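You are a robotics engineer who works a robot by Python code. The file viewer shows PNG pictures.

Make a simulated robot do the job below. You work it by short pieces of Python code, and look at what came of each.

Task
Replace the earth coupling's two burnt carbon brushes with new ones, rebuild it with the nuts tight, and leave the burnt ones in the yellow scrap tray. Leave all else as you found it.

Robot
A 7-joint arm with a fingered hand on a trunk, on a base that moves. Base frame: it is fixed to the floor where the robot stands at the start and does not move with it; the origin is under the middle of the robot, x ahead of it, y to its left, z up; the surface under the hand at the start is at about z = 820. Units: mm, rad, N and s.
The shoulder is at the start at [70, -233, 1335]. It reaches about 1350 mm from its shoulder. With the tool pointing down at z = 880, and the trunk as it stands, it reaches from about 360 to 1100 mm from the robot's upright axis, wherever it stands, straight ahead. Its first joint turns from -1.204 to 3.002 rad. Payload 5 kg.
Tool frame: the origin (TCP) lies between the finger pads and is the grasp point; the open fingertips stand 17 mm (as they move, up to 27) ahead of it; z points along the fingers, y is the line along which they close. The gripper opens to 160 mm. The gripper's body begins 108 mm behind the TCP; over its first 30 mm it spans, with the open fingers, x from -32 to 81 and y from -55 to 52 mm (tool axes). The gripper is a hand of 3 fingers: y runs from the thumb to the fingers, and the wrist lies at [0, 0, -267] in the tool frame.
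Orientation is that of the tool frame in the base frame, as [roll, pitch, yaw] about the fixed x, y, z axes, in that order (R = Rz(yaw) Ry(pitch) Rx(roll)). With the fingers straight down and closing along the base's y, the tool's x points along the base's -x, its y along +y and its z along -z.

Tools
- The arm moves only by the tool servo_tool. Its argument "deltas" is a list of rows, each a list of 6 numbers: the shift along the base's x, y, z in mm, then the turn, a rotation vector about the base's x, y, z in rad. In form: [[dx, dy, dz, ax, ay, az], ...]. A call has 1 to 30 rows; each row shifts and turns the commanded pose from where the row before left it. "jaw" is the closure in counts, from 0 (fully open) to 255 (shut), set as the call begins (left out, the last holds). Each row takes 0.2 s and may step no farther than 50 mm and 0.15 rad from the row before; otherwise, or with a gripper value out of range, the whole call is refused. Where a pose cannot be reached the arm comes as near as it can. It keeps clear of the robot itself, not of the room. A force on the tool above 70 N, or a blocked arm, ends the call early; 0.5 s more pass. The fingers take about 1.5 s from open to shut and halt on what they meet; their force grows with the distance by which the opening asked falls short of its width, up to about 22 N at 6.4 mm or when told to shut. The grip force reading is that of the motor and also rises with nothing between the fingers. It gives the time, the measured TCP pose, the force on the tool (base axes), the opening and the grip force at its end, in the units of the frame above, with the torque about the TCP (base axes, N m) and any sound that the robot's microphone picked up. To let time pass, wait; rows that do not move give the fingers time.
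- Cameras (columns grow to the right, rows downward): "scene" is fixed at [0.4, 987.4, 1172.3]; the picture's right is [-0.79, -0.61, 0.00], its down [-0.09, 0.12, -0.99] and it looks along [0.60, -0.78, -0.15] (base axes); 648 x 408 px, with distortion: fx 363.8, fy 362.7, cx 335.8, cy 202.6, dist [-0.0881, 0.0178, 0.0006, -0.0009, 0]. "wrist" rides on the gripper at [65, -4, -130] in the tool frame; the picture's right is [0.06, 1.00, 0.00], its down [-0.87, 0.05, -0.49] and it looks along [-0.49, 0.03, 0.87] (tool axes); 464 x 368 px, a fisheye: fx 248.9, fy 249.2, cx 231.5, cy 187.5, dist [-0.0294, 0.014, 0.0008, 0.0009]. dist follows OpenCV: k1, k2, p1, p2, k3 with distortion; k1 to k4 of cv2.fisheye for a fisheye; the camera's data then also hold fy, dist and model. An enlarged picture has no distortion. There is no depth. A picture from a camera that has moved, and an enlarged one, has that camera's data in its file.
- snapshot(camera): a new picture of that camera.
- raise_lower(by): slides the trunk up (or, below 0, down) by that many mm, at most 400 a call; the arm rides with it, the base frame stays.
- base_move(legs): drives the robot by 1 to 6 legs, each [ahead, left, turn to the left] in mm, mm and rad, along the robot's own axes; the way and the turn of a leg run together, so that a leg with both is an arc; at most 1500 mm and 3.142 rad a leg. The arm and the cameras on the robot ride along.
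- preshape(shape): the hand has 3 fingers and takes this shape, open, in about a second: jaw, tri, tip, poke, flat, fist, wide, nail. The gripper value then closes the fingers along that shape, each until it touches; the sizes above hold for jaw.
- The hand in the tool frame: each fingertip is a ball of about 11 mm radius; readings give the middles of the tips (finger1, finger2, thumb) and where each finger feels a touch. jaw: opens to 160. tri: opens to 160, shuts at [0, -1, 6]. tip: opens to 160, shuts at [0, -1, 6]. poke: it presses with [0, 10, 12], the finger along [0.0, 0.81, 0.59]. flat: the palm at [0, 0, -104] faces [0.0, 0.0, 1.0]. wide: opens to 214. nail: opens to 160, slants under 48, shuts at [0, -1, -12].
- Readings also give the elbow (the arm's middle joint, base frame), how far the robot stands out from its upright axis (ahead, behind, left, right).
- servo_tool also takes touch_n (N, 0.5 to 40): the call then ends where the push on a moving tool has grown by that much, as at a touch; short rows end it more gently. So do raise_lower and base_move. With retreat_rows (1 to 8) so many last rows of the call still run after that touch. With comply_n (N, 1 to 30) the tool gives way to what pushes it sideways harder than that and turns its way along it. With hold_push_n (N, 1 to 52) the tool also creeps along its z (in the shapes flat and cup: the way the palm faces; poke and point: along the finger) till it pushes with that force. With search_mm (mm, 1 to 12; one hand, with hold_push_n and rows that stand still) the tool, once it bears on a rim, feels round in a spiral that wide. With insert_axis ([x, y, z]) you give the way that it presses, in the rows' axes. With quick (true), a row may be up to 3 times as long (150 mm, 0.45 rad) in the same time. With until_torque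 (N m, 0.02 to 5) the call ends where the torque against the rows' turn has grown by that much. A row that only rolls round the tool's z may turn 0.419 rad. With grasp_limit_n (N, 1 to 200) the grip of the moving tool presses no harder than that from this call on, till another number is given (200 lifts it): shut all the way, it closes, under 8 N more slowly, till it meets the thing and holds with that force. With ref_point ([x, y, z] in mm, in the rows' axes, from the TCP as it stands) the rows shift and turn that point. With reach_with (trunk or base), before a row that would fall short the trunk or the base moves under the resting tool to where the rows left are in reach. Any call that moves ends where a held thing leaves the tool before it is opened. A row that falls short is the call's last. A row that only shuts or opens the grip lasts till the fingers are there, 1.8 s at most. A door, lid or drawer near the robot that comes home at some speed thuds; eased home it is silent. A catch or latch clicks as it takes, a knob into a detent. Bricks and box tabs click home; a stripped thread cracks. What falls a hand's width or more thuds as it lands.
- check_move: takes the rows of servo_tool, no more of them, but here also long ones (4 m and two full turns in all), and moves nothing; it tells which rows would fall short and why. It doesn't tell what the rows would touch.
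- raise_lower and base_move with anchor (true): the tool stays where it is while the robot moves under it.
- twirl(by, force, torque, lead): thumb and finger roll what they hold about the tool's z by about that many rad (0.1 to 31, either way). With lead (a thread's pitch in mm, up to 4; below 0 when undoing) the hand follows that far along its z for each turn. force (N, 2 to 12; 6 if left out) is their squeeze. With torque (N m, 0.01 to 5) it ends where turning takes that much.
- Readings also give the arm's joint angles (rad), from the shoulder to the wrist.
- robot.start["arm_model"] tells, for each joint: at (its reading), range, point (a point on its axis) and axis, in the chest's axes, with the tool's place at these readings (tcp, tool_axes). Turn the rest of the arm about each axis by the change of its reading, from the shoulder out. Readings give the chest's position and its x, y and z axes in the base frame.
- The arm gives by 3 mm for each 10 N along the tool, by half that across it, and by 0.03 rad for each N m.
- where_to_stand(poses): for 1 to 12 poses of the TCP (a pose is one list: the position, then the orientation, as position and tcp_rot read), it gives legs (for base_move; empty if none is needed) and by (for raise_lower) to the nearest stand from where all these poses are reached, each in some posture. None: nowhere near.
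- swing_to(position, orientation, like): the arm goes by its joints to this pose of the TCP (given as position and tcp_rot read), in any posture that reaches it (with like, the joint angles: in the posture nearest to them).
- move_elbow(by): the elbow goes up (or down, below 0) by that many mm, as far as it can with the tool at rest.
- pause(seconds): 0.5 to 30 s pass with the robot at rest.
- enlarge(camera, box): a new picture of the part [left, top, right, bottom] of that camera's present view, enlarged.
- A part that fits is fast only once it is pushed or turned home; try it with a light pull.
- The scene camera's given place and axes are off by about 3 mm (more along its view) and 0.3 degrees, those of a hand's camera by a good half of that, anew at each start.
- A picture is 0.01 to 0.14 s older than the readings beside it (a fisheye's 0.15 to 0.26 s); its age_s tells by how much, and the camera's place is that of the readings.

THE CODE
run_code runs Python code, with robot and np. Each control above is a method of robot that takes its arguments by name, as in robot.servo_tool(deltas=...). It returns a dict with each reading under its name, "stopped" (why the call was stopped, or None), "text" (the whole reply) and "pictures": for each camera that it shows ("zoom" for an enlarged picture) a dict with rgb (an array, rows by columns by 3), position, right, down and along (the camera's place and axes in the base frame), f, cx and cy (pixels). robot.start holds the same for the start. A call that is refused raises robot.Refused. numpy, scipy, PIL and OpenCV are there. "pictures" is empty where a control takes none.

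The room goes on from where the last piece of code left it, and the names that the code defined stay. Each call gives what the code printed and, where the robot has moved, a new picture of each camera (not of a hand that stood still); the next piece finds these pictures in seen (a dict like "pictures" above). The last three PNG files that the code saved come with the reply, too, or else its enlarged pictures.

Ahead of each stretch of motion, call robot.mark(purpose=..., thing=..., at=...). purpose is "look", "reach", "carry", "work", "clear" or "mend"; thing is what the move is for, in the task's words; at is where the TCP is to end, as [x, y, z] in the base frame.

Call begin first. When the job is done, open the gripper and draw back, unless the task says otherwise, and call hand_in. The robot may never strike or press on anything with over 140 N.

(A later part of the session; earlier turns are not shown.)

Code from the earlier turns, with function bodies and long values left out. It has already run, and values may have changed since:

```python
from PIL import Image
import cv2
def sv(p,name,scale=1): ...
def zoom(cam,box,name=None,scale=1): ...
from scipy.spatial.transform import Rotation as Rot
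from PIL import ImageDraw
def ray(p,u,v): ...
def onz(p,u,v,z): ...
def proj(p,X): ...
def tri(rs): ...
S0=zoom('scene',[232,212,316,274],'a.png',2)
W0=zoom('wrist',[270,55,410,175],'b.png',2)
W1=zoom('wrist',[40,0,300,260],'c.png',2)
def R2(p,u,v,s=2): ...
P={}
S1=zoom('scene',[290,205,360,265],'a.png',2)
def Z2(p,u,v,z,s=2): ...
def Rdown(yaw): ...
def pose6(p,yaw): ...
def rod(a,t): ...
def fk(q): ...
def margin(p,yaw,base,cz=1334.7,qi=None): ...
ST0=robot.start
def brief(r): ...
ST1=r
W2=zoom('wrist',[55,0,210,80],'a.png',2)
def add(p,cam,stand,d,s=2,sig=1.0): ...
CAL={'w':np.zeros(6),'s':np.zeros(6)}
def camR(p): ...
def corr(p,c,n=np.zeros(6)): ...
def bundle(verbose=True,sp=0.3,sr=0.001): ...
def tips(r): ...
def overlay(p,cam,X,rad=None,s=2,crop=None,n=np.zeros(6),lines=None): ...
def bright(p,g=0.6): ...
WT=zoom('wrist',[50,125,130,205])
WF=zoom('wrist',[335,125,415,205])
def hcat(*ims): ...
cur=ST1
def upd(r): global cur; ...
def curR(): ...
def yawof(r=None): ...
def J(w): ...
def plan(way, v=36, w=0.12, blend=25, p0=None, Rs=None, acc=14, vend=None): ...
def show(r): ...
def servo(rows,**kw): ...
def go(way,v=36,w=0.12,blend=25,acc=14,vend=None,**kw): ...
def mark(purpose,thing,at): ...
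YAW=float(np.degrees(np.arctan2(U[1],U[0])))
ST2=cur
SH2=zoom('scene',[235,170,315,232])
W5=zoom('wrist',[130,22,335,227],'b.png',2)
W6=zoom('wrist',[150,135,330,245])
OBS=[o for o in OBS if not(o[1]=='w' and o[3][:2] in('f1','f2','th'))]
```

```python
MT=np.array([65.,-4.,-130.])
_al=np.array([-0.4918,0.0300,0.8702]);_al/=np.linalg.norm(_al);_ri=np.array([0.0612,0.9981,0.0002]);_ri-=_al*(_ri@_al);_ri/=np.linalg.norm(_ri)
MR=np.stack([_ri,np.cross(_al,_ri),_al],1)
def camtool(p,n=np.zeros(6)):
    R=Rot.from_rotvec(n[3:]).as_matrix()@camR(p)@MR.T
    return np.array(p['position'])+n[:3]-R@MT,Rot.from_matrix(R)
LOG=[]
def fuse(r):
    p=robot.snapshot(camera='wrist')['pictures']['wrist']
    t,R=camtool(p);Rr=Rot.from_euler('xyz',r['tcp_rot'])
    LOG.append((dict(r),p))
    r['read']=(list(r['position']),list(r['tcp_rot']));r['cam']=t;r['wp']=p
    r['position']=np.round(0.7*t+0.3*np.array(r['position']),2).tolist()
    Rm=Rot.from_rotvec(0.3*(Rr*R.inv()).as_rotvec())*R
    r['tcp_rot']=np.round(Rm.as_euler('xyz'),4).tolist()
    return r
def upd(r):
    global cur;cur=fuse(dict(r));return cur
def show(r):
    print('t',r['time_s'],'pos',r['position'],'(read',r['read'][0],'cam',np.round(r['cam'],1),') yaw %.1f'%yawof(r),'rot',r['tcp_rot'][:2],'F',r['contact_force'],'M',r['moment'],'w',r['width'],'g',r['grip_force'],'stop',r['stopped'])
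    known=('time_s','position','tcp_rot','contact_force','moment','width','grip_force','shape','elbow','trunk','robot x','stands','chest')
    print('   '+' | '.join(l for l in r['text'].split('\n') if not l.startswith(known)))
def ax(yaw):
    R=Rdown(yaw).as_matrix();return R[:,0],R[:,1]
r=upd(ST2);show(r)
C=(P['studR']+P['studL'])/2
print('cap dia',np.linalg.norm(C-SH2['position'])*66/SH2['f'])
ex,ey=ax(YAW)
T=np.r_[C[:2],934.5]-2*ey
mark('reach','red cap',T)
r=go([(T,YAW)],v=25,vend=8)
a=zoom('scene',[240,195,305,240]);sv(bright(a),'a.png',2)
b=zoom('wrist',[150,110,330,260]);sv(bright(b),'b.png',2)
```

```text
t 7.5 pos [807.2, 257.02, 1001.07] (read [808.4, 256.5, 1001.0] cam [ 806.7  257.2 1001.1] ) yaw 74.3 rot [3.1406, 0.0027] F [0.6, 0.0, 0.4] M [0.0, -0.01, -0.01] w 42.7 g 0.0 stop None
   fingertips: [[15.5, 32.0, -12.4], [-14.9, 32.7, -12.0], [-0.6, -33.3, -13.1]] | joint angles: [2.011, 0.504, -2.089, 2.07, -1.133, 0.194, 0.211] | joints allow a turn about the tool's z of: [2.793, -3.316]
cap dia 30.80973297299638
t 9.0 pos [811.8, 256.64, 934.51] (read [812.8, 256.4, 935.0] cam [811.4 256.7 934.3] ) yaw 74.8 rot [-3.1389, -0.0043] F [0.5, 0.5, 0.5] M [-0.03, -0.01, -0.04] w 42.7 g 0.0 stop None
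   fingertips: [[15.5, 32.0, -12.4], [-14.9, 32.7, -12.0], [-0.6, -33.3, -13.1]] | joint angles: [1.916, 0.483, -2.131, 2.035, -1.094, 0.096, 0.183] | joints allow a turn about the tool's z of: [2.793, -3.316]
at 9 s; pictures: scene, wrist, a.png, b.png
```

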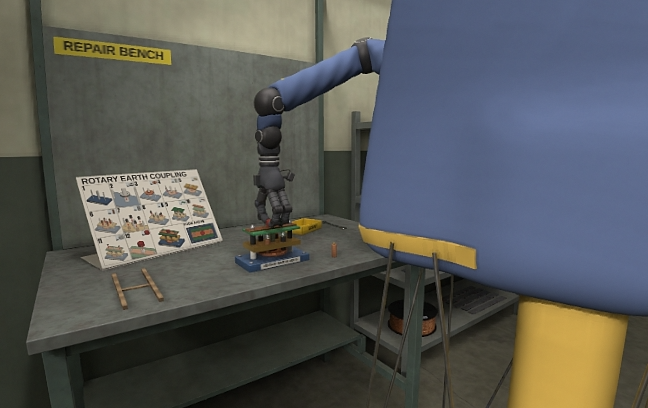

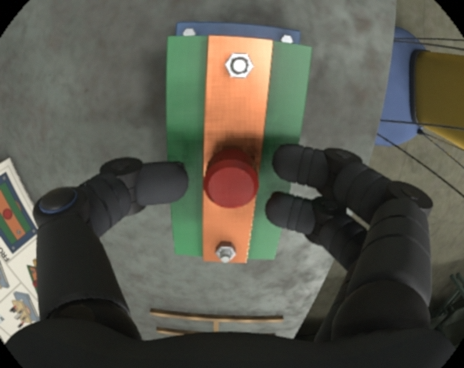

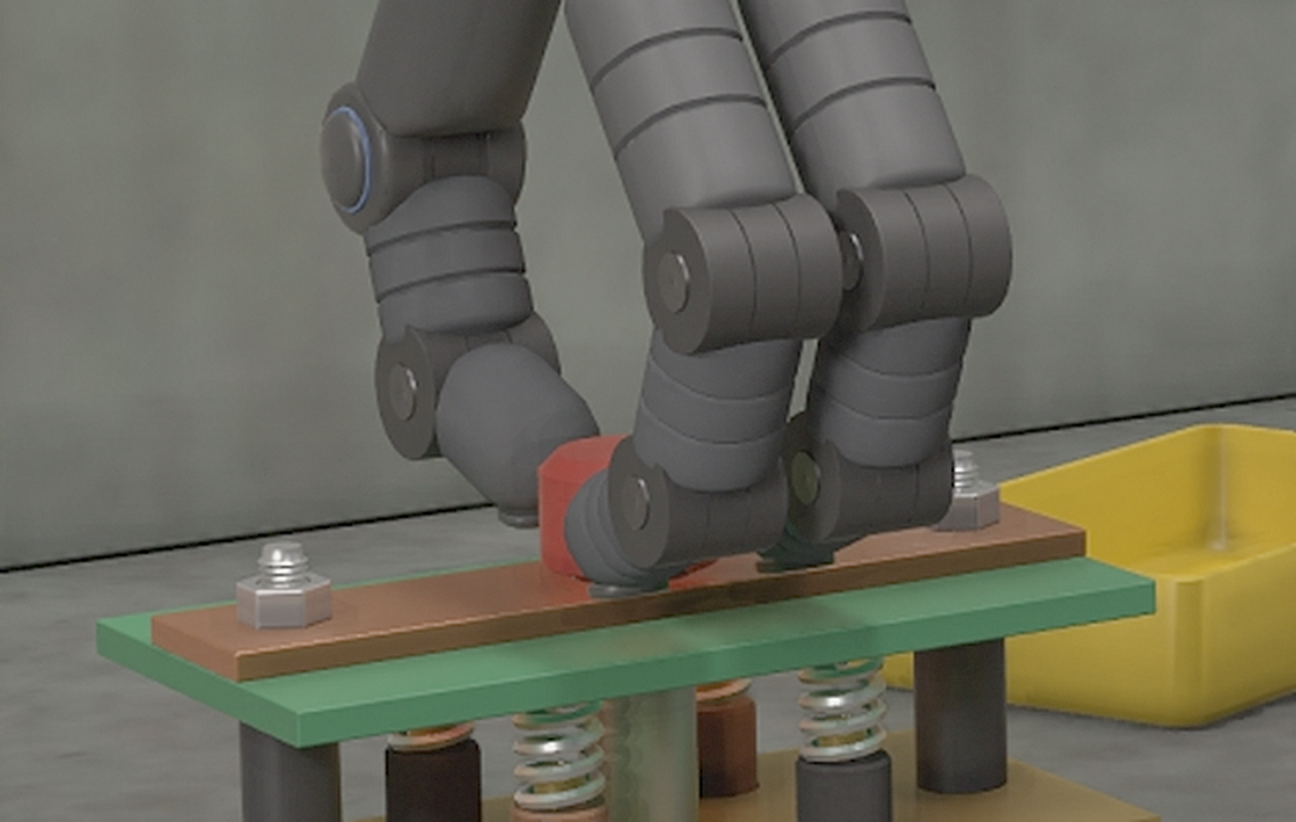

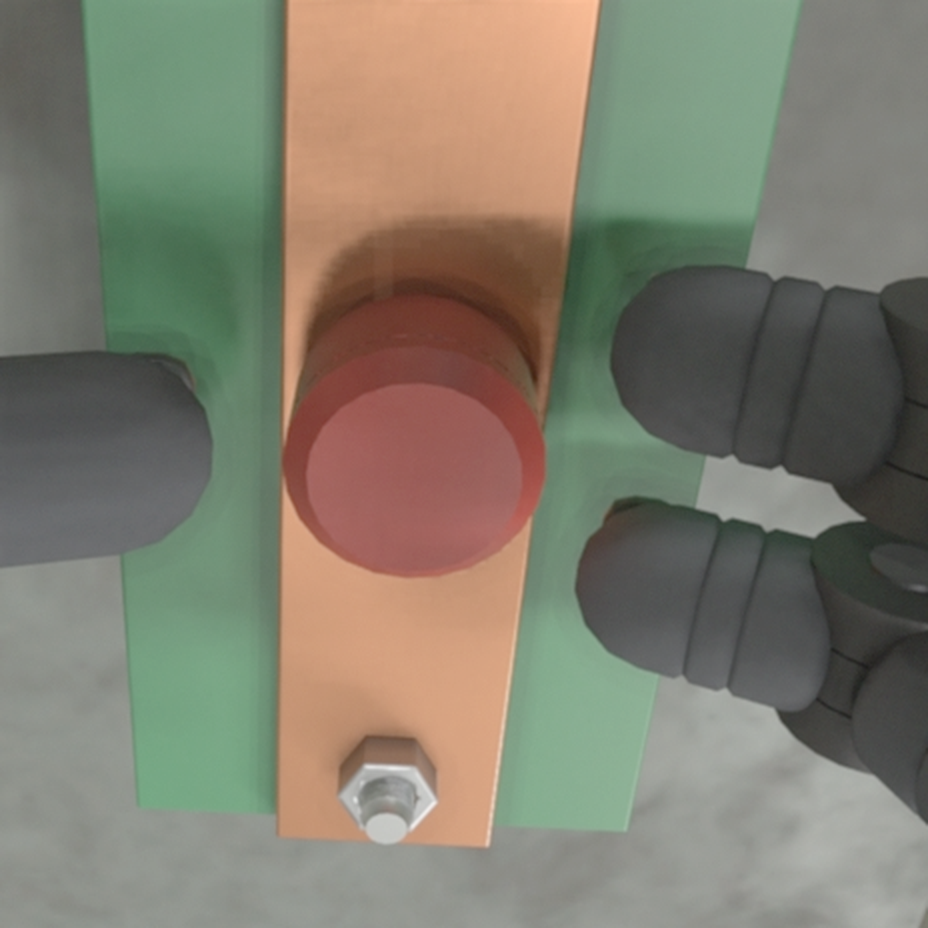

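```python
ST3=cur;W7=zoom('wrist',[110,15,370,275]);W7b=b
sv(W7,'a.png',2)
r=servo([[0]*6],jaw=255)
mark('work','red cap',np.array(cur['position'])+[0,0,30])
r=servo([[0,0,2,0,0,0],[0,0,3,0,0,0],[0,0,3,0,0,0],[0,0,4,0,0,0],[0,0,8,0,0,0],[0,0,10,0,0,0]])
a=zoom('scene',[240,190,305,235]);sv(bright(a),'b.png',2)
```

```text
t 11.0 pos [810.69, 255.68, 934.08] (read [811.7, 256.5, 934.3] cam [810.3 255.3 934. ] ) yaw 74.9 rot [3.1393, -0.0042] F [-3.0, 1.3, 0.5] M [0.04, 0.18, 0.05] w 19.7 g 21.7 stop None
   mean force: [-1.43, 0.44, 0.21] | fingertips: [[14.3, 19.1, -12.1], [-14.6, 17.7, -11.4], [0.5, -23.0, -13.9]] | touch: [[9.9, 13.2, -4.7], [-9.3, 12.4, -2.9], [1.3, -14.6, -13.9]] | joint angles: [1.915, 0.483, -2.131, 2.033, -1.094, 0.099, 0.182] | joints allow a turn about the tool's z of: [2.793, -3.316]
t 12.5 pos [811.69, 255.17, 964.59] (read [812.5, 255.8, 964.0] cam [811.3 254.9 964.8] ) yaw 74.7 rot [-3.1365, -0.0041] F [-0.3, -0.3, 0.1] M [0.03, 0.01, 0.0] w 18.1 g 21.9 stop None
   fingertips: [[15.1, 19.3, -11.5], [-14.8, 17.9, -9.9], [0.5, -23.0, -15.1]] | touch: [[8.6, 11.8, -5.3], [-9.7, 11.2, -5.1], [1.0, -13.8, -11.1]] | joint angles: [1.963, 0.49, -2.119, 2.051, -1.108, 0.141, 0.192] | joints allow a turn about the tool's z of: [2.793, -3.316] | heard: pop
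at 13 s; pictures: scene, wrist, a.png, b.png
```

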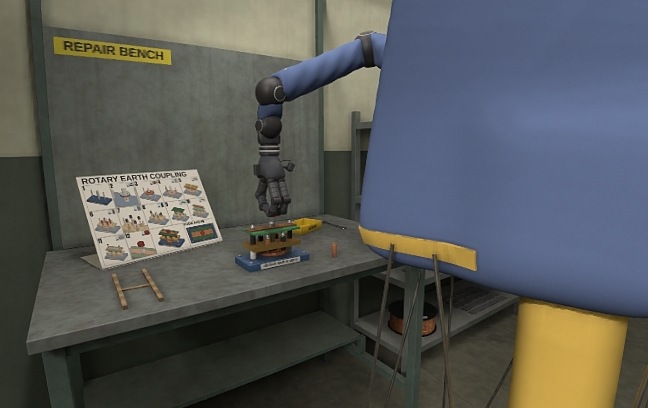

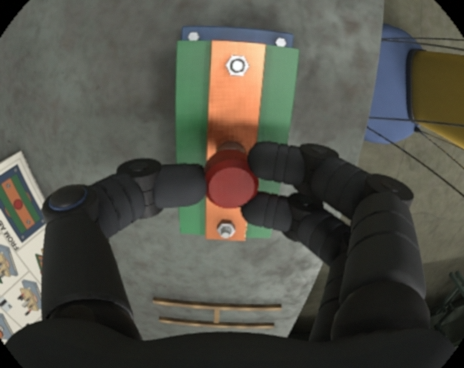

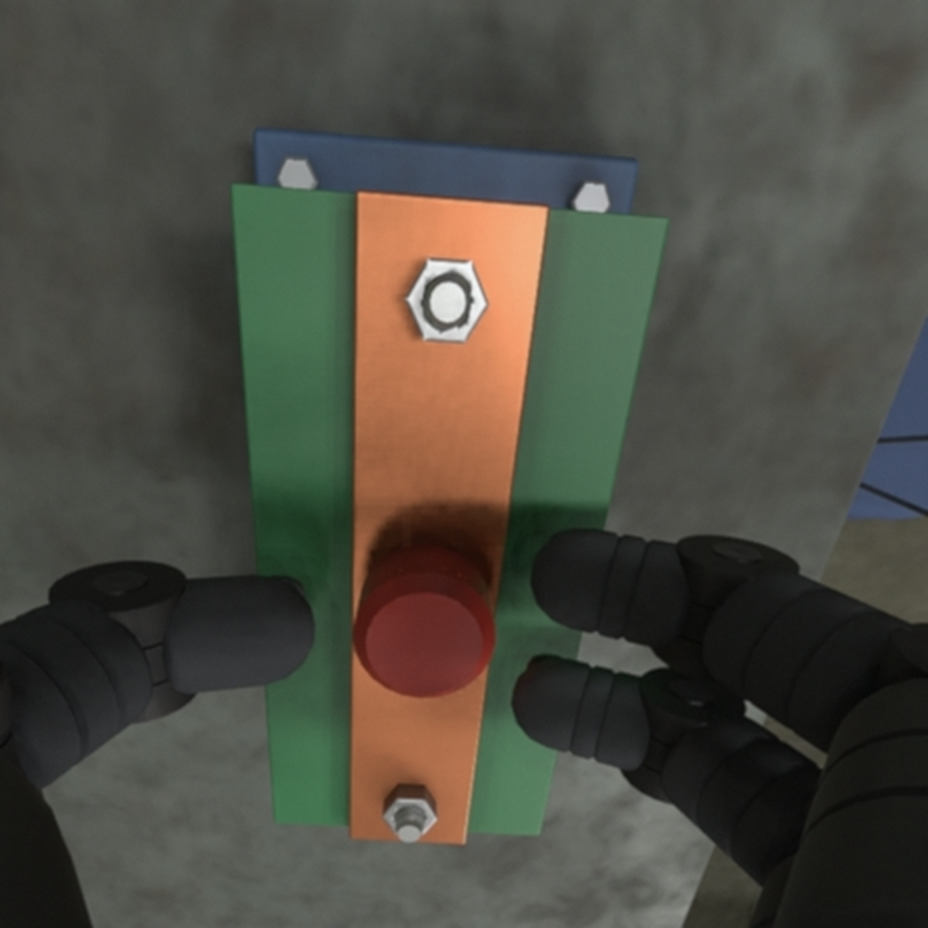

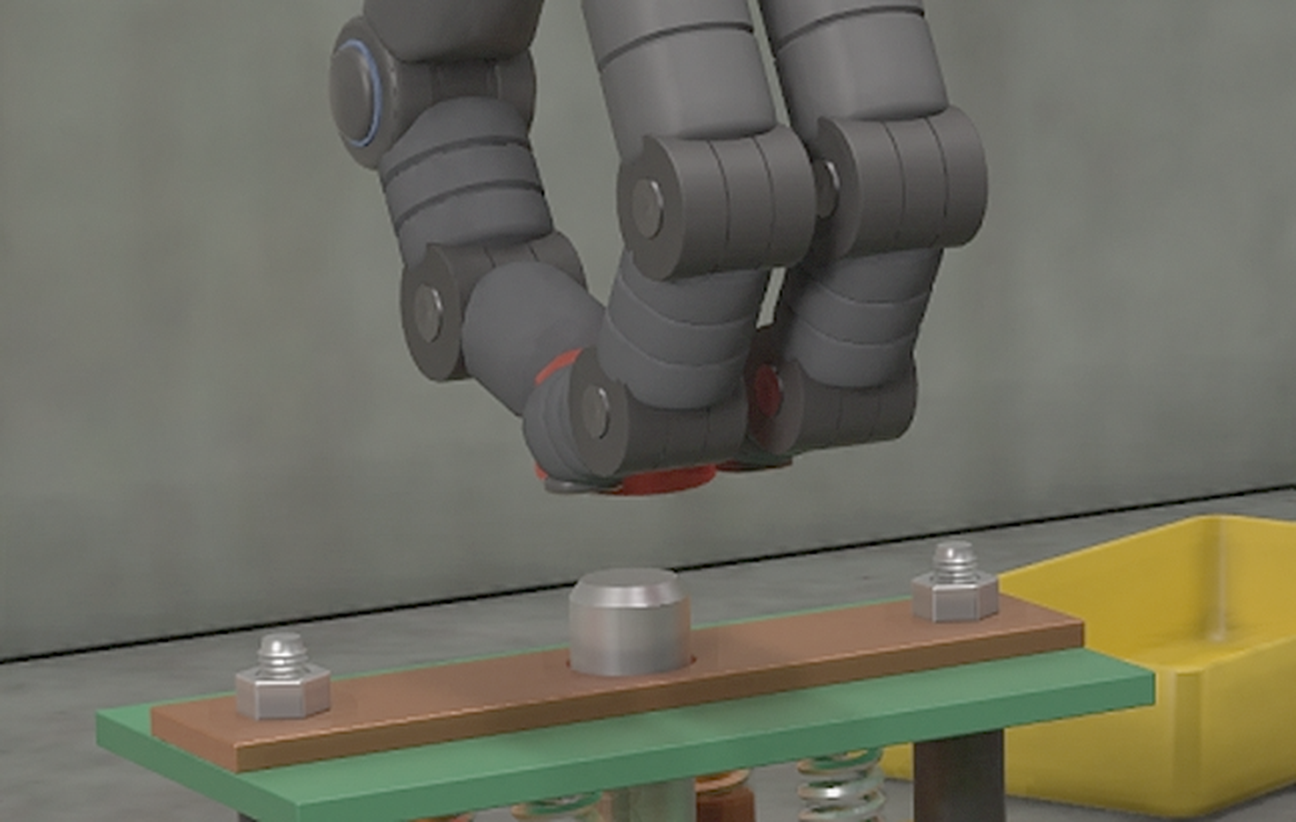

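```python
add(W7,'w',3,{'studR':(447,301),'studL':(408,831),'cap':(424,637),'greenFR':(668,219),'greenBR':(232,184),'greenFL':(540,835),'greenBL':(275,823),'cuFR':(547,207),'cuBR':(358,192),'cuFL':(465,844),'cuBL':(351,838),'boltFR':(591,198),'boltBR':(297,174)})
NZ=bundle(False,sp=0.6,sr=0.0015);print(CAL,NZ)
def setframe():
    global C,YAW,eu,ev
    C=(P['studR']+P['studL'])/2;U=P['studL']-P['studR'];YAW=float(np.degrees(np.arctan2(U[1],U[0])))
    eu=np.array([np.cos(np.radians(YAW)),np.sin(np.radians(YAW)),0]);ev=np.array([eu[1],-eu[0],0])
setframe();print(C,YAW)
def UV(u,v,z): return np.r_[(C+u*eu+v*ev)[:2],z]
def toUV(p): d=np.array(p)-C;return np.array([d@eu,d@ev,p[2]])
def here(): return np.array(cur['position'],float)
def down(d,step=2.0,n=3,**kw):
    k=int(np.ceil(d/step));return servo([[0,0,-d/k,0,0,0]]*k,touch_n=n,**kw)
CAPPARK=UV(-165,60,822)
mark('carry','red cap',CAPPARK)
r=go([(UV(-60,30,985),YAW),(UV(-165,60,970),YAW),(UV(-165,60,829),YAW)],blend=50,vend=9)
r=down(12,1.5,3)
a=zoom('wrist',[150,110,330,260]);sv(bright(a),'b.png',1.5)
```

```text
{'w': array([ 1.35,  0.81, -1.72, -0.  ,  0.  ,  0.  ]), 's': array([ 0.75,  2.49, -4.35, -0.  , -0.  , -0.  ])} {0: array([ 0.35,  0.27,  0.53,  0.  , -0.  , -0.  ]), 1: array([-0.2 , -0.08,  0.11,  0.  ,  0.  , -0.  ]), 2: array([ 0.6 , -0.23, -1.01, -0.  , -0.  ,  0.  ]), 3: array([-0.62,  0.11,  0.32,  0.  ,  0.  , -0.  ]), None: array([0., 0., 0., 0., 0., 0.])}
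[809.54 256.51 944.14] 74.40413472470567
t 15.1 pos [822.94, 82.77, 828.57] (read [824.2, 82.5, 827.4] cam [822.4  82.9 829.1] ) yaw 74.3 rot [3.1357, -0.0019] F [0.3, 0.2, -1.0] M [-0.03, 0.03, -0.03] w 18.4 g 22.1 stop None
   fingertips: [[15.4, 18.7, -11.5], [-15.5, 17.7, -12.1], [-0.6, -22.8, -14.4]] | touch: [[8.8, 12.4, -5.5], [-9.6, 11.0, -5.1], [0.7, -14.0, -11.5]] | joint angles: [1.761, 0.773, -2.169, 1.965, -1.093, -0.045, -0.159] | joints allow a turn about the tool's z of: [3.142, -2.793]
t 17.0 pos [822.53, 82.59, 821.93] (read [823.5, 83.3, 821.6] cam [822.1  82.3 822.1] ) yaw 74.3 rot [3.1374, 0.0005] F [0.2, -0.6, -0.1] M [-0.02, -0.01, 0.01] w 18.5 g 21.8 stop stopped in row 7: the force on the tool changed by as much as was asked; the commanded pose now lies on the row's line, as far along as the tool got
   fingertips: [[14.8, 17.9, -12.8], [-14.7, 16.8, -11.5], [-0.6, -22.8, -14.4]] | touch: [[9.0, 12.5, -5.7], [-8.4, 11.3, -4.9], [1.4, -15.5, -13.2]] | joint angles: [1.749, 0.771, -2.169, 1.958, -1.086, -0.054, -0.164] | joints allow a turn about the tool's z of: [3.142, -2.793] | stopped in row 7: the force on the tool changed by as much as was asked; the commanded pose now lies on the row's line, as far along as the tool got
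at 17 s; pictures: scene, wrist, b.png
```

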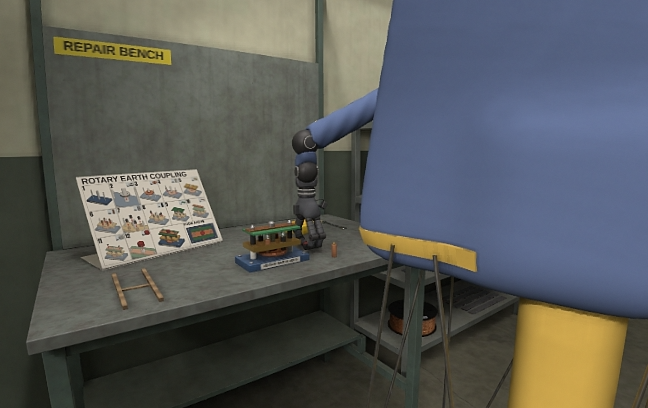

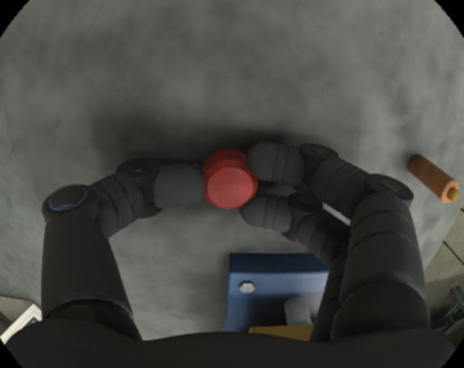

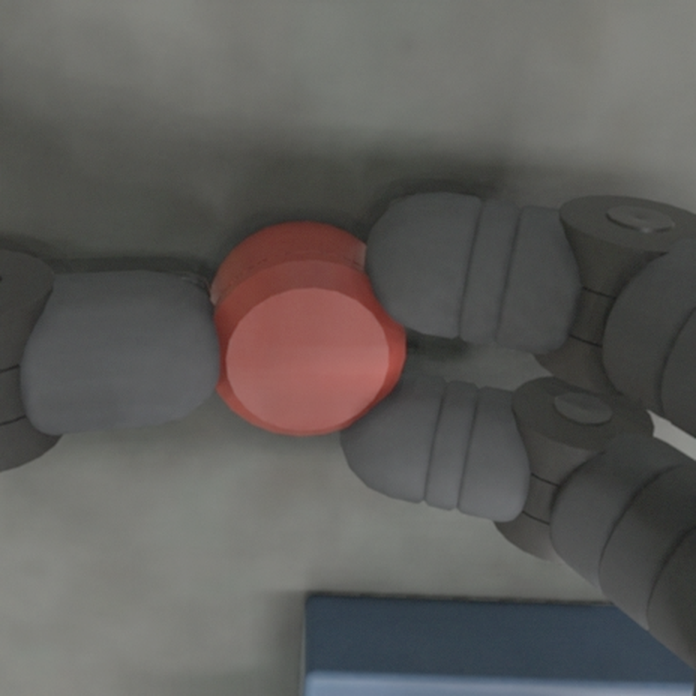

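```python
CAPPARK=here()
mark('clear','red cap',CAPPARK+[0,0,40])
r=servo([[0]*6],jaw=J(40))
def WZ(p,u,v,z,s=2,n=np.zeros(6)): return onz(corr(p,CAL['w'],n),(u+.5)/s-.5,(v+.5)/s-.5,z)
def SZ(p,u,v,z,s=2): return onz(corr(p,CAL['s']),(u+.5)/s-.5,(v+.5)/s-.5,z)
def SV(p,u,v,xy,s=2):
    # point on the scene ray nearest to the upright line through xy: gives sideways offset and height
    o,d=ray(corr(p,CAL['s']),(u+.5)/s-.5,(v+.5)/s-.5);t=(np.array(xy[:2])-o[:2])@d[:2]/(d[:2]@d[:2]);X=o+t*d
    sd=np.array([d[1],-d[0]])/np.linalg.norm(d[:2]);return np.array([(X[:2]-np.array(xy[:2]))@sd,X[2]])
for uv in [(406,300),(428,259),(471,261),(487,303),(465,342),(423,340)]: print(toUV(WZ(W7,*uv,938,n=NZ[3])))
print('stud',[SV(a_,u,v,P['studL']) for a_,u,v in [(S0,350,190),(S0,386,190),(S0,334,203),(S0,403,203),(S0,334,224)]])
print('cap',[SV(S0,u,v,C) for u,v in [(553,150),(685,150),(555,180),(553,122)]])
print('spacer',[SV(S0,u,v,P['studL']) for u,v in [(338,380),(410,380),(340,422),(342,612)]])
print('b1',[SV(S1,u,v,P['b1top']) for u,v in [(738,540),(805,540),(739,708),(755,525),(789,525),(771,512)]])
```

```text
t 18.3 pos [822.85, 83.11, 821.05] (read [824.3, 83.2, 821.5] cam [822.2  83.1 820.9] ) yaw 74.3 rot [3.1368, 0.0004] F [-0.4, -0.3, -0.1] M [-0.01, 0.01, 0.03] w 39.3 g 0.0 stop None
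   mean force: [-0.23, -0.27, 0.26] | fingertips: [[14.8, 30.7, -11.4], [-15.5, 31.4, -11.6], [0.0, -31.6, -12.6]] | joint angles: [1.747, 0.771, -2.169, 1.958, -1.086, -0.056, -0.164] | joints allow a turn about the tool's z of: [3.142, -2.793]
[-61.69   7.2  938.  ]
[-68.19   3.72 938.  ]
[-68.38  -3.75 938.  ]
[-62.18  -7.25 938.  ]
[-55.64  -3.94 938.  ]
[-55.46   3.76 938.  ]
stud [array([ -3.96, 939.85]), array([  3.88, 939.46]), array([ -7.54, 937.07]), array([  7.5 , 936.31]), array([ -7.7 , 932.27])]
cap [array([-15.08, 941.54]), array([ 14.99, 940.44]), array([-14.82, 934.45]), array([-14.9 , 948.13])]
spacer [array([ -8.04, 896.41]), array([  7.74, 895.47]), array([ -7.93, 886.67]), array([ -8.99, 842.42])]
b1 [array([ -7.88, 861.61]), array([  7.85, 861.61]), array([ -7.67, 820.77]), array([ -3.89, 865.22]), array([  4.09, 865.22]), array([ -0.14, 868.36])]
at 18 s; pictures: scene, wrist
```

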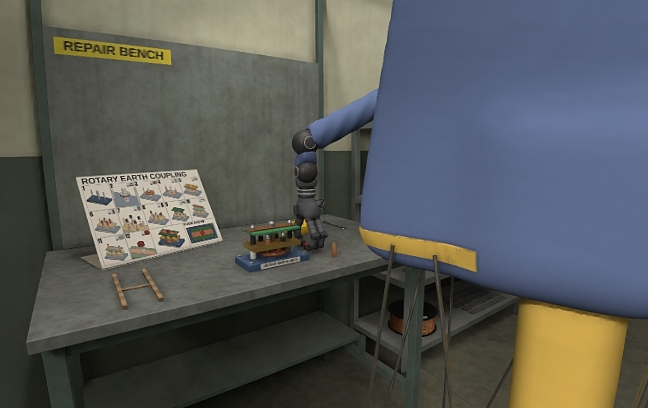

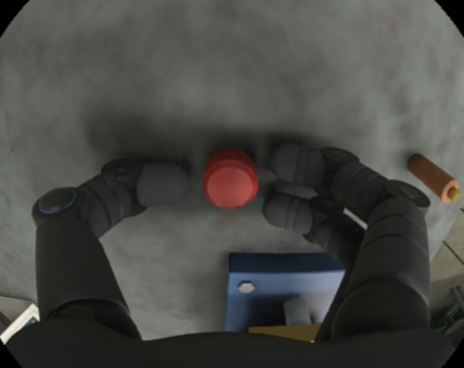

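```python
ZT=820.3
ring=SZ(S1,638,220,ZT+7);op=SZ(S1,905,308,ZT+6);print(ring,op,np.linalg.norm(ring-op),WZ(W1,348,618,ZT+5),WZ(W1,368,620,ZT+5))
for u,v in [(596,706),(612,810),(457,821),(428,718)]: print('tray',WZ(W1,u,v,855))
mid=(ring+op)/2
T=np.r_[mid[:2]+np.array([-10,-10]),950]
way=[(CAPPARK+[0,0,90],YAW),((880,-80,950),85),(T,110)]
rows=plan(way,blend=60);print(robot.check_move(deltas=rows)['text'])
mark('reach','spanner',T)
r=servo(rows)
```

```text
[1056.67 -294.74  827.3 ] [ 905.36 -243.98  826.3 ] 159.60709181975395 [ 894.76 -247.67  825.3 ] [ 895.55 -231.63  825.3 ]
tray [949.65 -40.61 855.  ]
tray [1060.55  -33.    855.  ]
tray [1082.4  -181.42  855.  ]
tray [ 969.54 -184.19  855.  ]
every row is in reach
fingertips at the last pose, as now bent (base frame): [[948.0, -305.0, 962.0], [937.0, -277.0, 963.0], [1002.0, -269.0, 964.0]]
t 21.8 pos [970.05, -281.28, 949.38] (read [970.4, -281.8, 948.9] cam [ 969.9 -281.1  949.6] ) yaw 109.9 rot [-3.141, 0.0063] F [0.5, -1.0, -0.5] M [0.0, 0.02, 0.01] w 39.4 g 0.1 stop None
   fingertips: [[14.8, 30.7, -11.4], [-15.5, 31.4, -11.6], [0.0, -31.6, -12.6]] | joint angles: [1.951, 0.949, -2.285, 1.332, -1.229, 0.304, -1.564] | joints allow a turn about the tool's z of: [4.538, -1.396]
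at 22 s; pictures: scene, wrist
```

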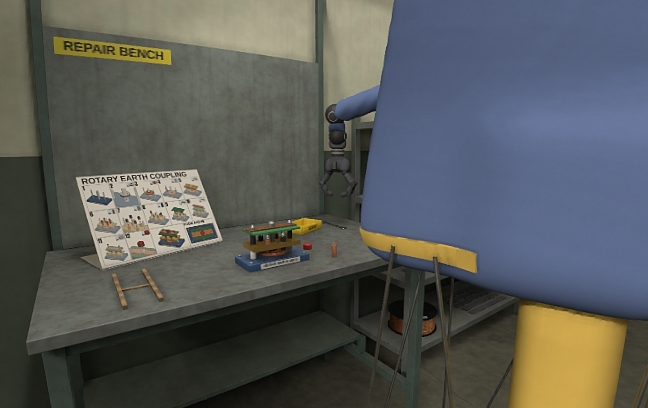

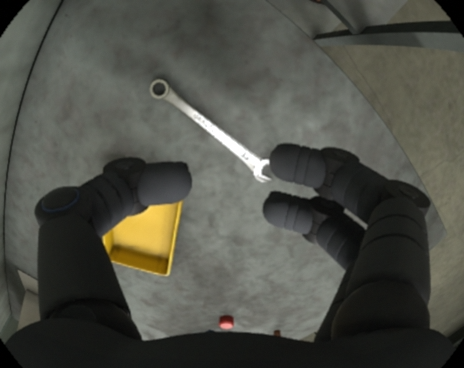

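```python
ST4=cur
W8=zoom('wrist',[140,65,290,200],'a.png',2)
W9=zoom('wrist',[135,65,185,115]);W10=zoom('wrist',[238,145,288,195])
hcat(*[Image.fromarray(bright(w)['rgb']).resize((696,696),Image.LANCZOS) for w in (W9,W10)]).save('b.png')
S4=zoom('scene',[312,212,352,237]);sv(bright(S4),'c.png',2)
```

```text
at 22 s; pictures: a.png, b.png, c.png
```

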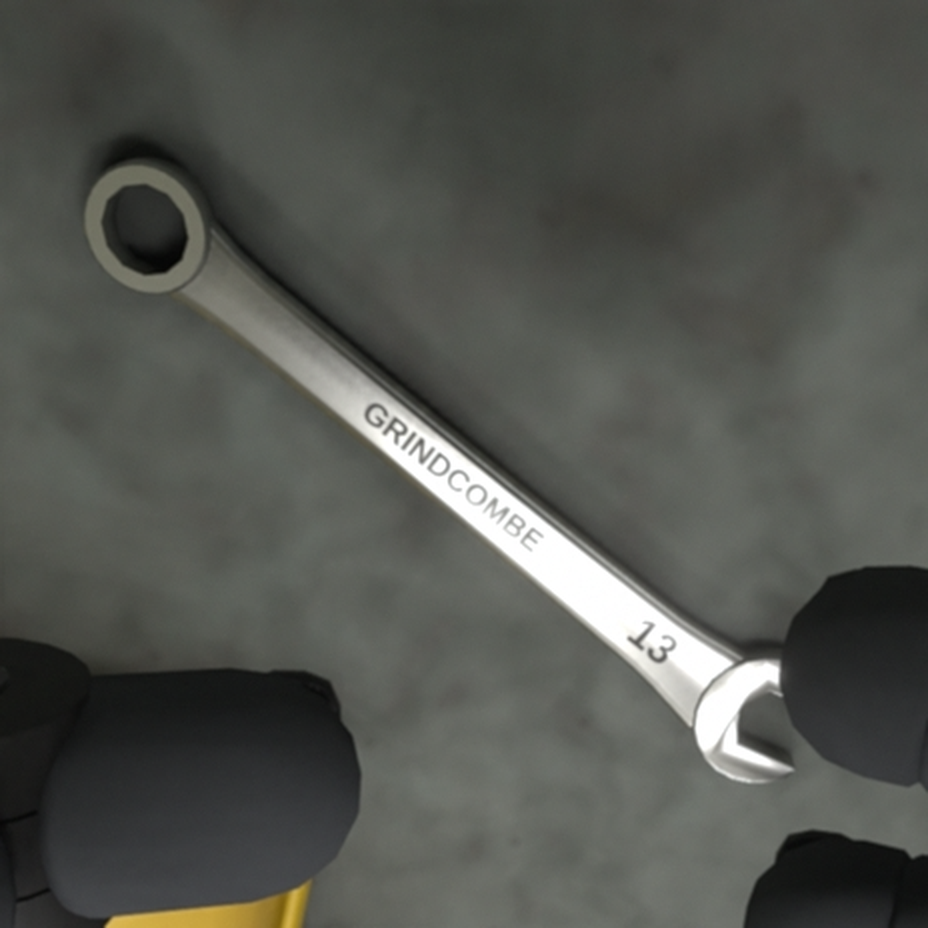

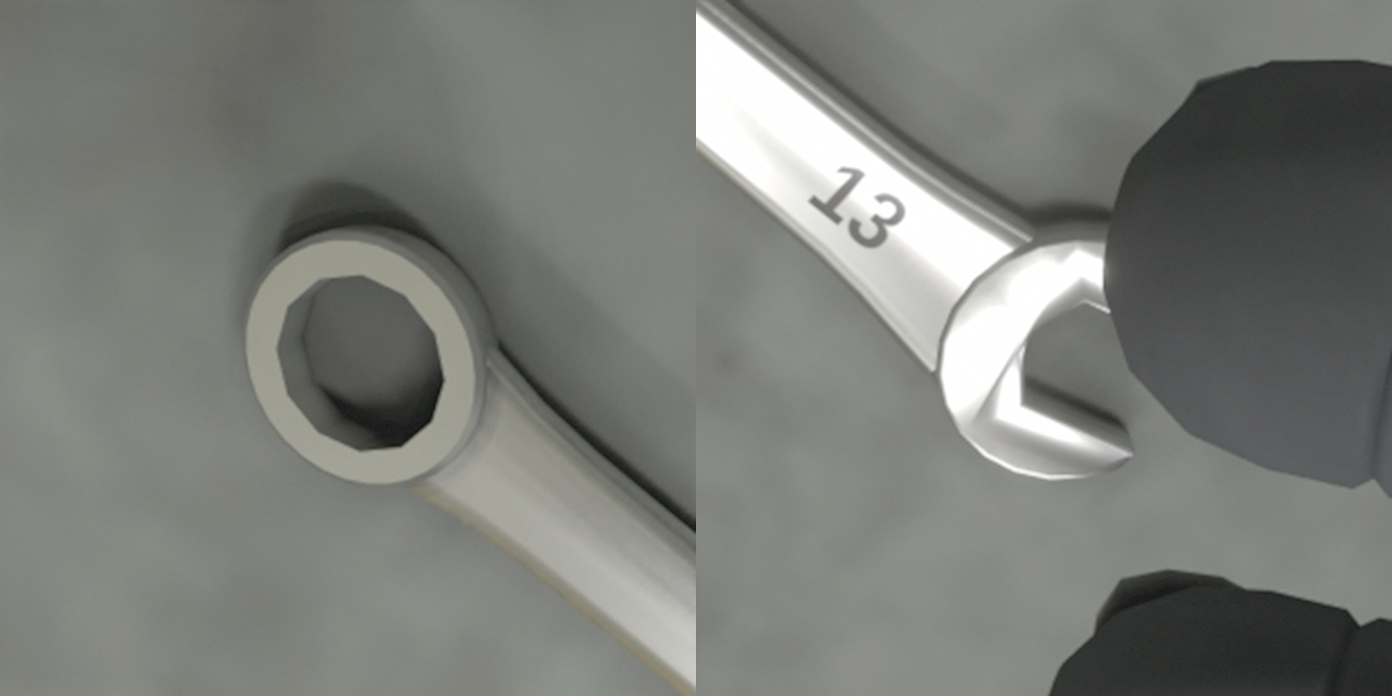

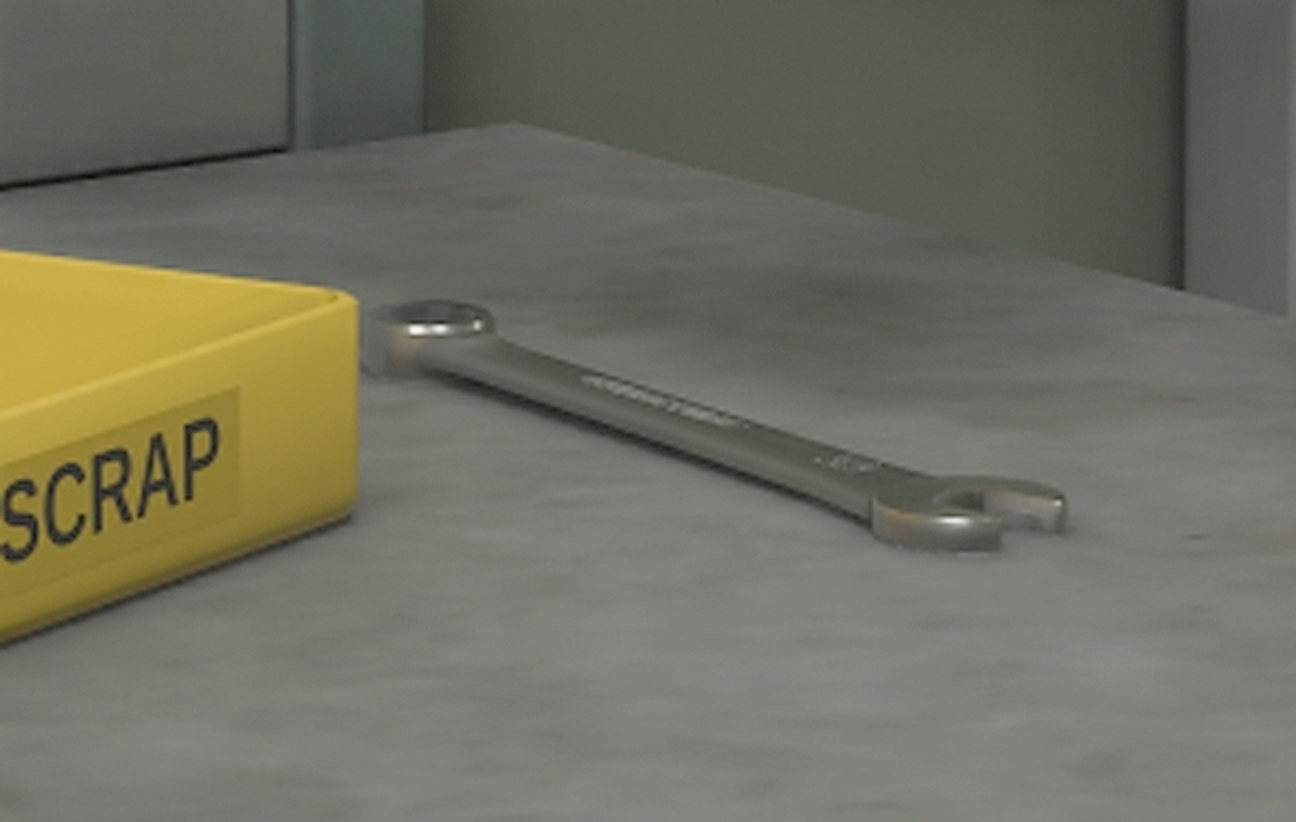

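```python
def ortho(p,cam,o,a,b,ra,rb,ppm=10,n=np.zeros(6),grid=5,g=0.7,lab=10):
    # picture of the plane o + s*a + t*b ; s to the right, t upward
    q=corr(p,CAL[cam],n)
    s=np.arange(ra[0],ra[1],1/ppm);t=np.arange(rb[1],rb[0],-1/ppm);Sg,Tg=np.meshgrid(s,t)
    X=np.array(o)+Sg.reshape(-1,1)*np.array(a)+Tg.reshape(-1,1)*np.array(b)
    uv=proj(q,X).reshape(*Sg.shape,2).astype(np.float32)
    im=cv2.remap(p['rgb'],uv[...,0],uv[...,1],cv2.INTER_CUBIC)
    im=Image.fromarray((255*(im/255.)**g).astype(np.uint8));d=ImageDraw.Draw(im)
    if grid:
        for x in np.arange(np.ceil(ra[0]/grid)*grid,ra[1],grid):
            for y in np.arange(np.ceil(rb[0]/grid)*grid,rb[1],grid):
                u,v=(x-ra[0])*ppm,(rb[1]-y)*ppm;c=(255,0,0) if x==0 or y==0 else (0,255,255)
                d.line([u-2,v,u+2,v],fill=c);d.line([u,v-2,u,v+2],fill=c)
        for x in np.arange(np.ceil(ra[0]/lab)*lab,ra[1],lab): d.text(((x-ra[0])*ppm-6,2),'%g'%x,fill=(255,255,0))
        for y in np.arange(np.ceil(rb[0]/lab)*lab,rb[1],lab): d.text((2,(rb[1]-y)*ppm-5),'%g'%y,fill=(255,255,0))
    return im
def vcat(*ims):
    o=Image.new('RGB',(max(i.width for i in ims),sum(i.height for i in ims)));y=0
    for i in ims: o.paste(i,(0,y));y+=i.height
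    return o
def T2(pairs):
    return tri([ray(corr(p,CAL[c]),(u+.5)/s-.5,(v+.5)/s-.5) for p,c,u,v,s in pairs])
ringT=T2([(W9,'w',360,362,1.5),(S4,'s',429,313,2)]);print('ring top',ringT)
tipT=T2([(W10,'w',1131-696,455,1.5),(S4,'s',999,518,2)]);print('near jaw tip top',tipT)
print([SV(S4,u,v,ringT[0]) for u,v in [(364,318),(364,362),(495,318)]],[SV(S4,u,v,tipT[0]) for u,v in [(999,518),(999,548)]])
s1=WZ(W8,374,416,825);s2=WZ(W8,650,640,825);rg=WZ(W9,360,362,828,1.5);print(s1,s2,rg)
sa=s2-rg;sa[2]=0;sa/=np.linalg.norm(sa);sb=np.array([-sa[1],sa[0],0]);print(np.degrees(np.arctan2(sa[1],sa[0])))
vcat(ortho(W8,'w',np.r_[rg[:2],825],sa,sb,(-15,180),(-20,20),7),hcat(ortho(W9,'w',np.r_[rg[:2],828],sa,sb,(-16,16),(-16,16),18),ortho(W10,'w',np.r_[rg[:2],826],sa,sb,(135,178),(-16,16),18))).save('a.png')
```

```text
ring top (array([1051.41, -287.26,  829.49]), [0.43, 0.43])
near jaw tip top (array([ 896.9 , -235.92,  825.42]), [0.52, 0.52])
[array([-10.34, 828.59]), array([-10.37, 821.17]), array([ 11.31, 828.47])] [array([  0.52, 825.45]), array([  0.55, 820.77])]
[1005.09 -271.17  825.  ] [ 938.36 -250.58  825.  ] [1052.1  -286.67  828.  ]
162.39813703226355
at 22 s; pictures: a.png
```

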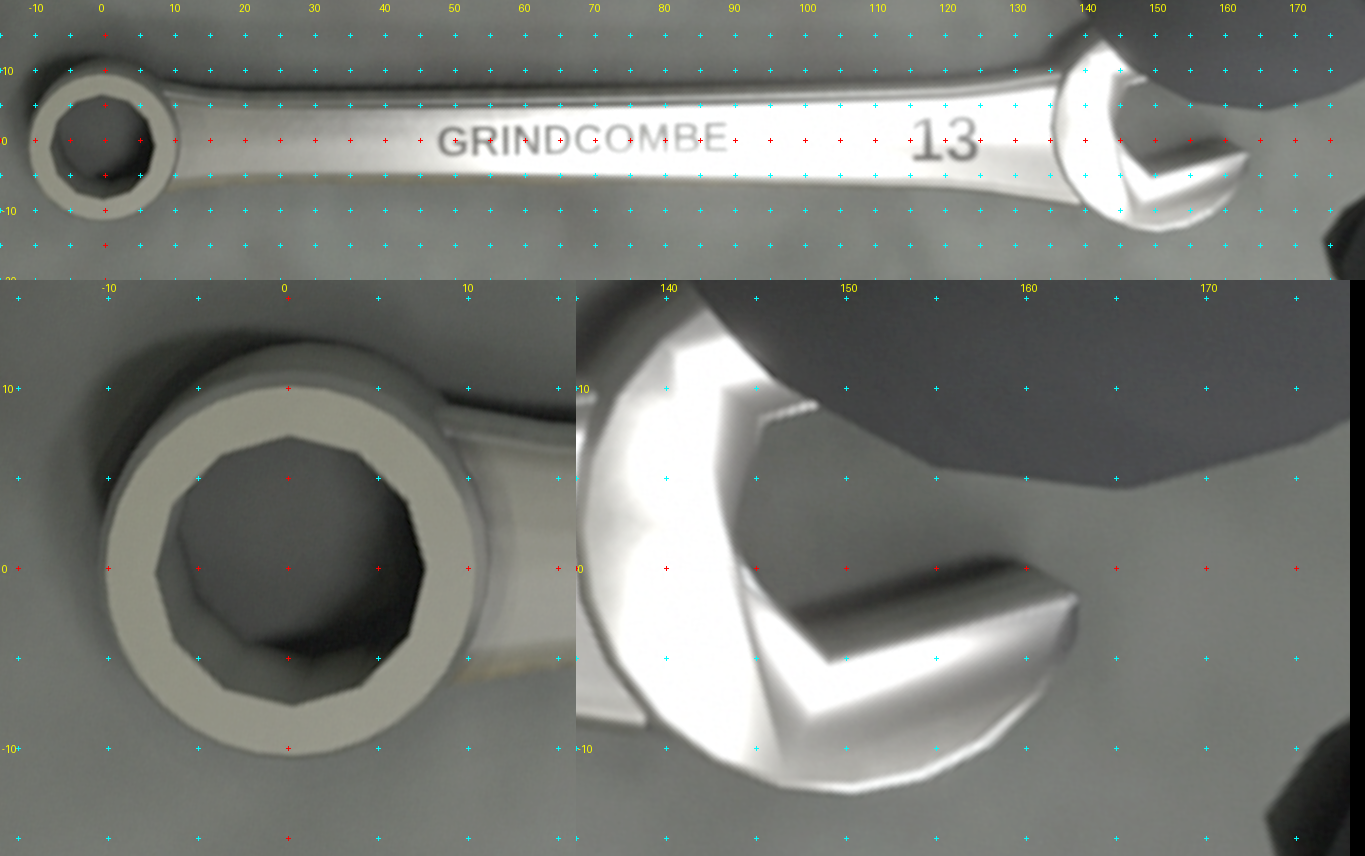

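```python
RG=np.array([1051.6,-286.9,0]);SA=sa.copy();SB=sb.copy();SY=162.4
G=RG+38*SA+0.3*SB
mark('reach','spanner',G+[0,0,821])
r=go([(G+[0,0,880],SY),(G+[0,0,829],SY)],blend=30,vend=8,jaw=J(23))
b=zoom('wrist',[120,70,340,330]);sv(bright(b),'b.png',2)
ortho(b,'w',RG+[0,0,825],SA,SB,(-15,180),(-25,25),7).save('a.png')
print([( (t-RG)@SA,(t-RG)@SB) for t in tips(cur)])
```

```text
t 24.7 pos [1015.56, -274.91, 829.44] (read [1016.8, -276.0, 829.2] cam [1015.  -274.4  829.5] ) yaw 162.5 rot [-3.1382, -0.0022] F [0.5, -0.4, 0.6] M [0.0, 0.01, 0.0] w 24.5 g 0.0 stop None
   fingertips: [[14.4, 21.7, -12.0], [-15.2, 21.9, -11.7], [-0.6, -24.4, -13.0]] | joint angles: [1.702, 0.853, -2.204, 1.133, -1.105, 0.293, -2.513] | joints allow a turn about the tool's z of: [5.76, -0.524]
[(np.float64(23.57187467516053), np.float64(21.18874072204854)), (np.float64(53.170807235948885), np.float64(21.432430138423037)), (np.float64(38.6439921337778), np.float64(-24.884888010628842))]
at 25 s; pictures: scene, wrist, b.png, a.png
```

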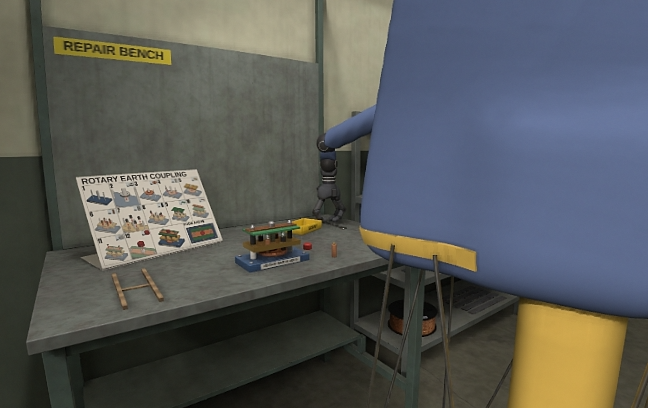

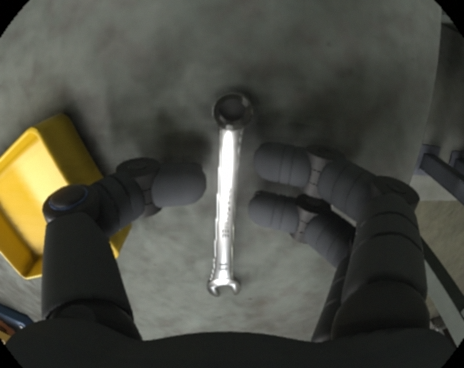

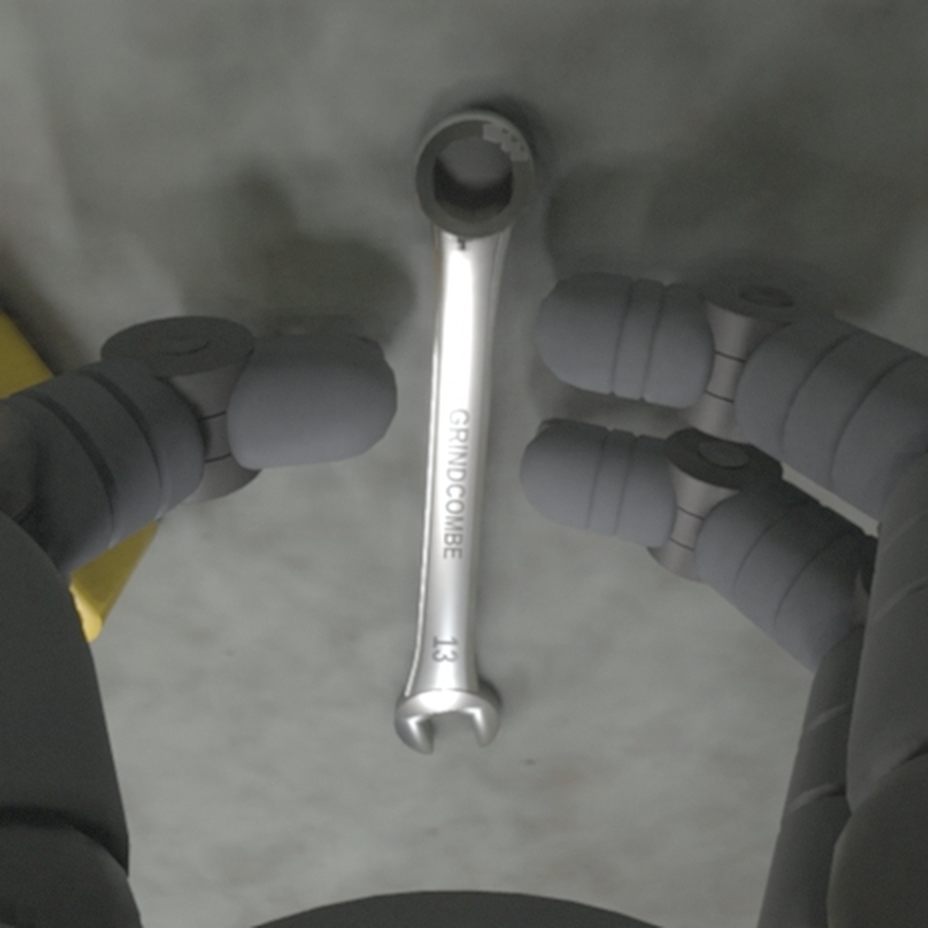

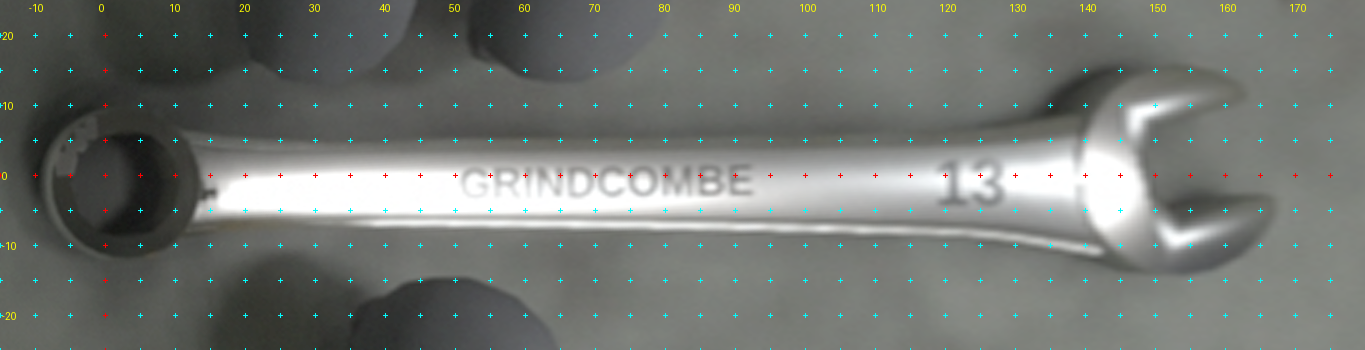

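```python
W11=b;ST5=cur
r=down(14,2,3)
r=servo([[0]*6]*6,jaw=255,grasp_limit_n=5,hold_push_n=3)
SPPOSE=(here(),yawof())
b=zoom('wrist',[120,70,340,330]);sv(bright(b),'b.png',2)
a=zoom('scene',[305,198,360,236]);sv(bright(a),'a.png',2)
```

```text
t 26.8 pos [1016.8, -274.4, 818.75] (read [1017.9, -274.5, 818.2] cam [1016.3 -274.4  819. ] ) yaw 162.5 rot [-3.1402, -0.0035] F [0.1, -0.2, 3.0] M [0.01, 0.01, 0.02] w 23.4 g 0.0 stop stopped in row 7: the force on the tool changed by as much as was asked; the commanded pose now lies on the row's line, as far along as the tool got
   fingertips: [[14.4, 21.7, -12.0], [-15.2, 21.9, -11.7], [-0.6, -24.4, -13.0]] | touch: [[13.9, 18.6, -0.3], [-17.0, 18.8, -1.2], [-0.4, -24.1, -1.4]] | joint angles: [1.686, 0.846, -2.203, 1.121, -1.094, 0.291, -2.513] | joints allow a turn about the tool's z of: [5.76, -0.524] | stopped in row 7: the force on the tool changed by as much as was asked; the commanded pose now lies on the row's line, as far along as the tool got
t 28.2 pos [1016.83, -274.73, 819.31] (read [1018.0, -275.1, 819.5] cam [1016.3 -274.6  819.2] ) yaw 162.4 rot [-3.139, -0.0023] F [0.2, -0.4, 1.1] M [0.05, 0.0, -0.01] w 7.8 g 4.9 stop None
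   mean force: [0.11, -0.29, 2.96] | fingertips: [[15.6, 12.4, -12.4], [-15.0, 13.8, -12.1], [0.3, -17.7, -14.0]] | touch: [[15.0, 5.2, -7.0], [-14.6, 6.9, -5.8], [-0.6, -7.4, -7.1]] | joint angles: [1.686, 0.848, -2.203, 1.124, -1.093, 0.291, -2.513] | joints allow a turn about the tool's z of: [5.76, -0.524]
at 28 s; pictures: scene, wrist, b.png, a.png
```

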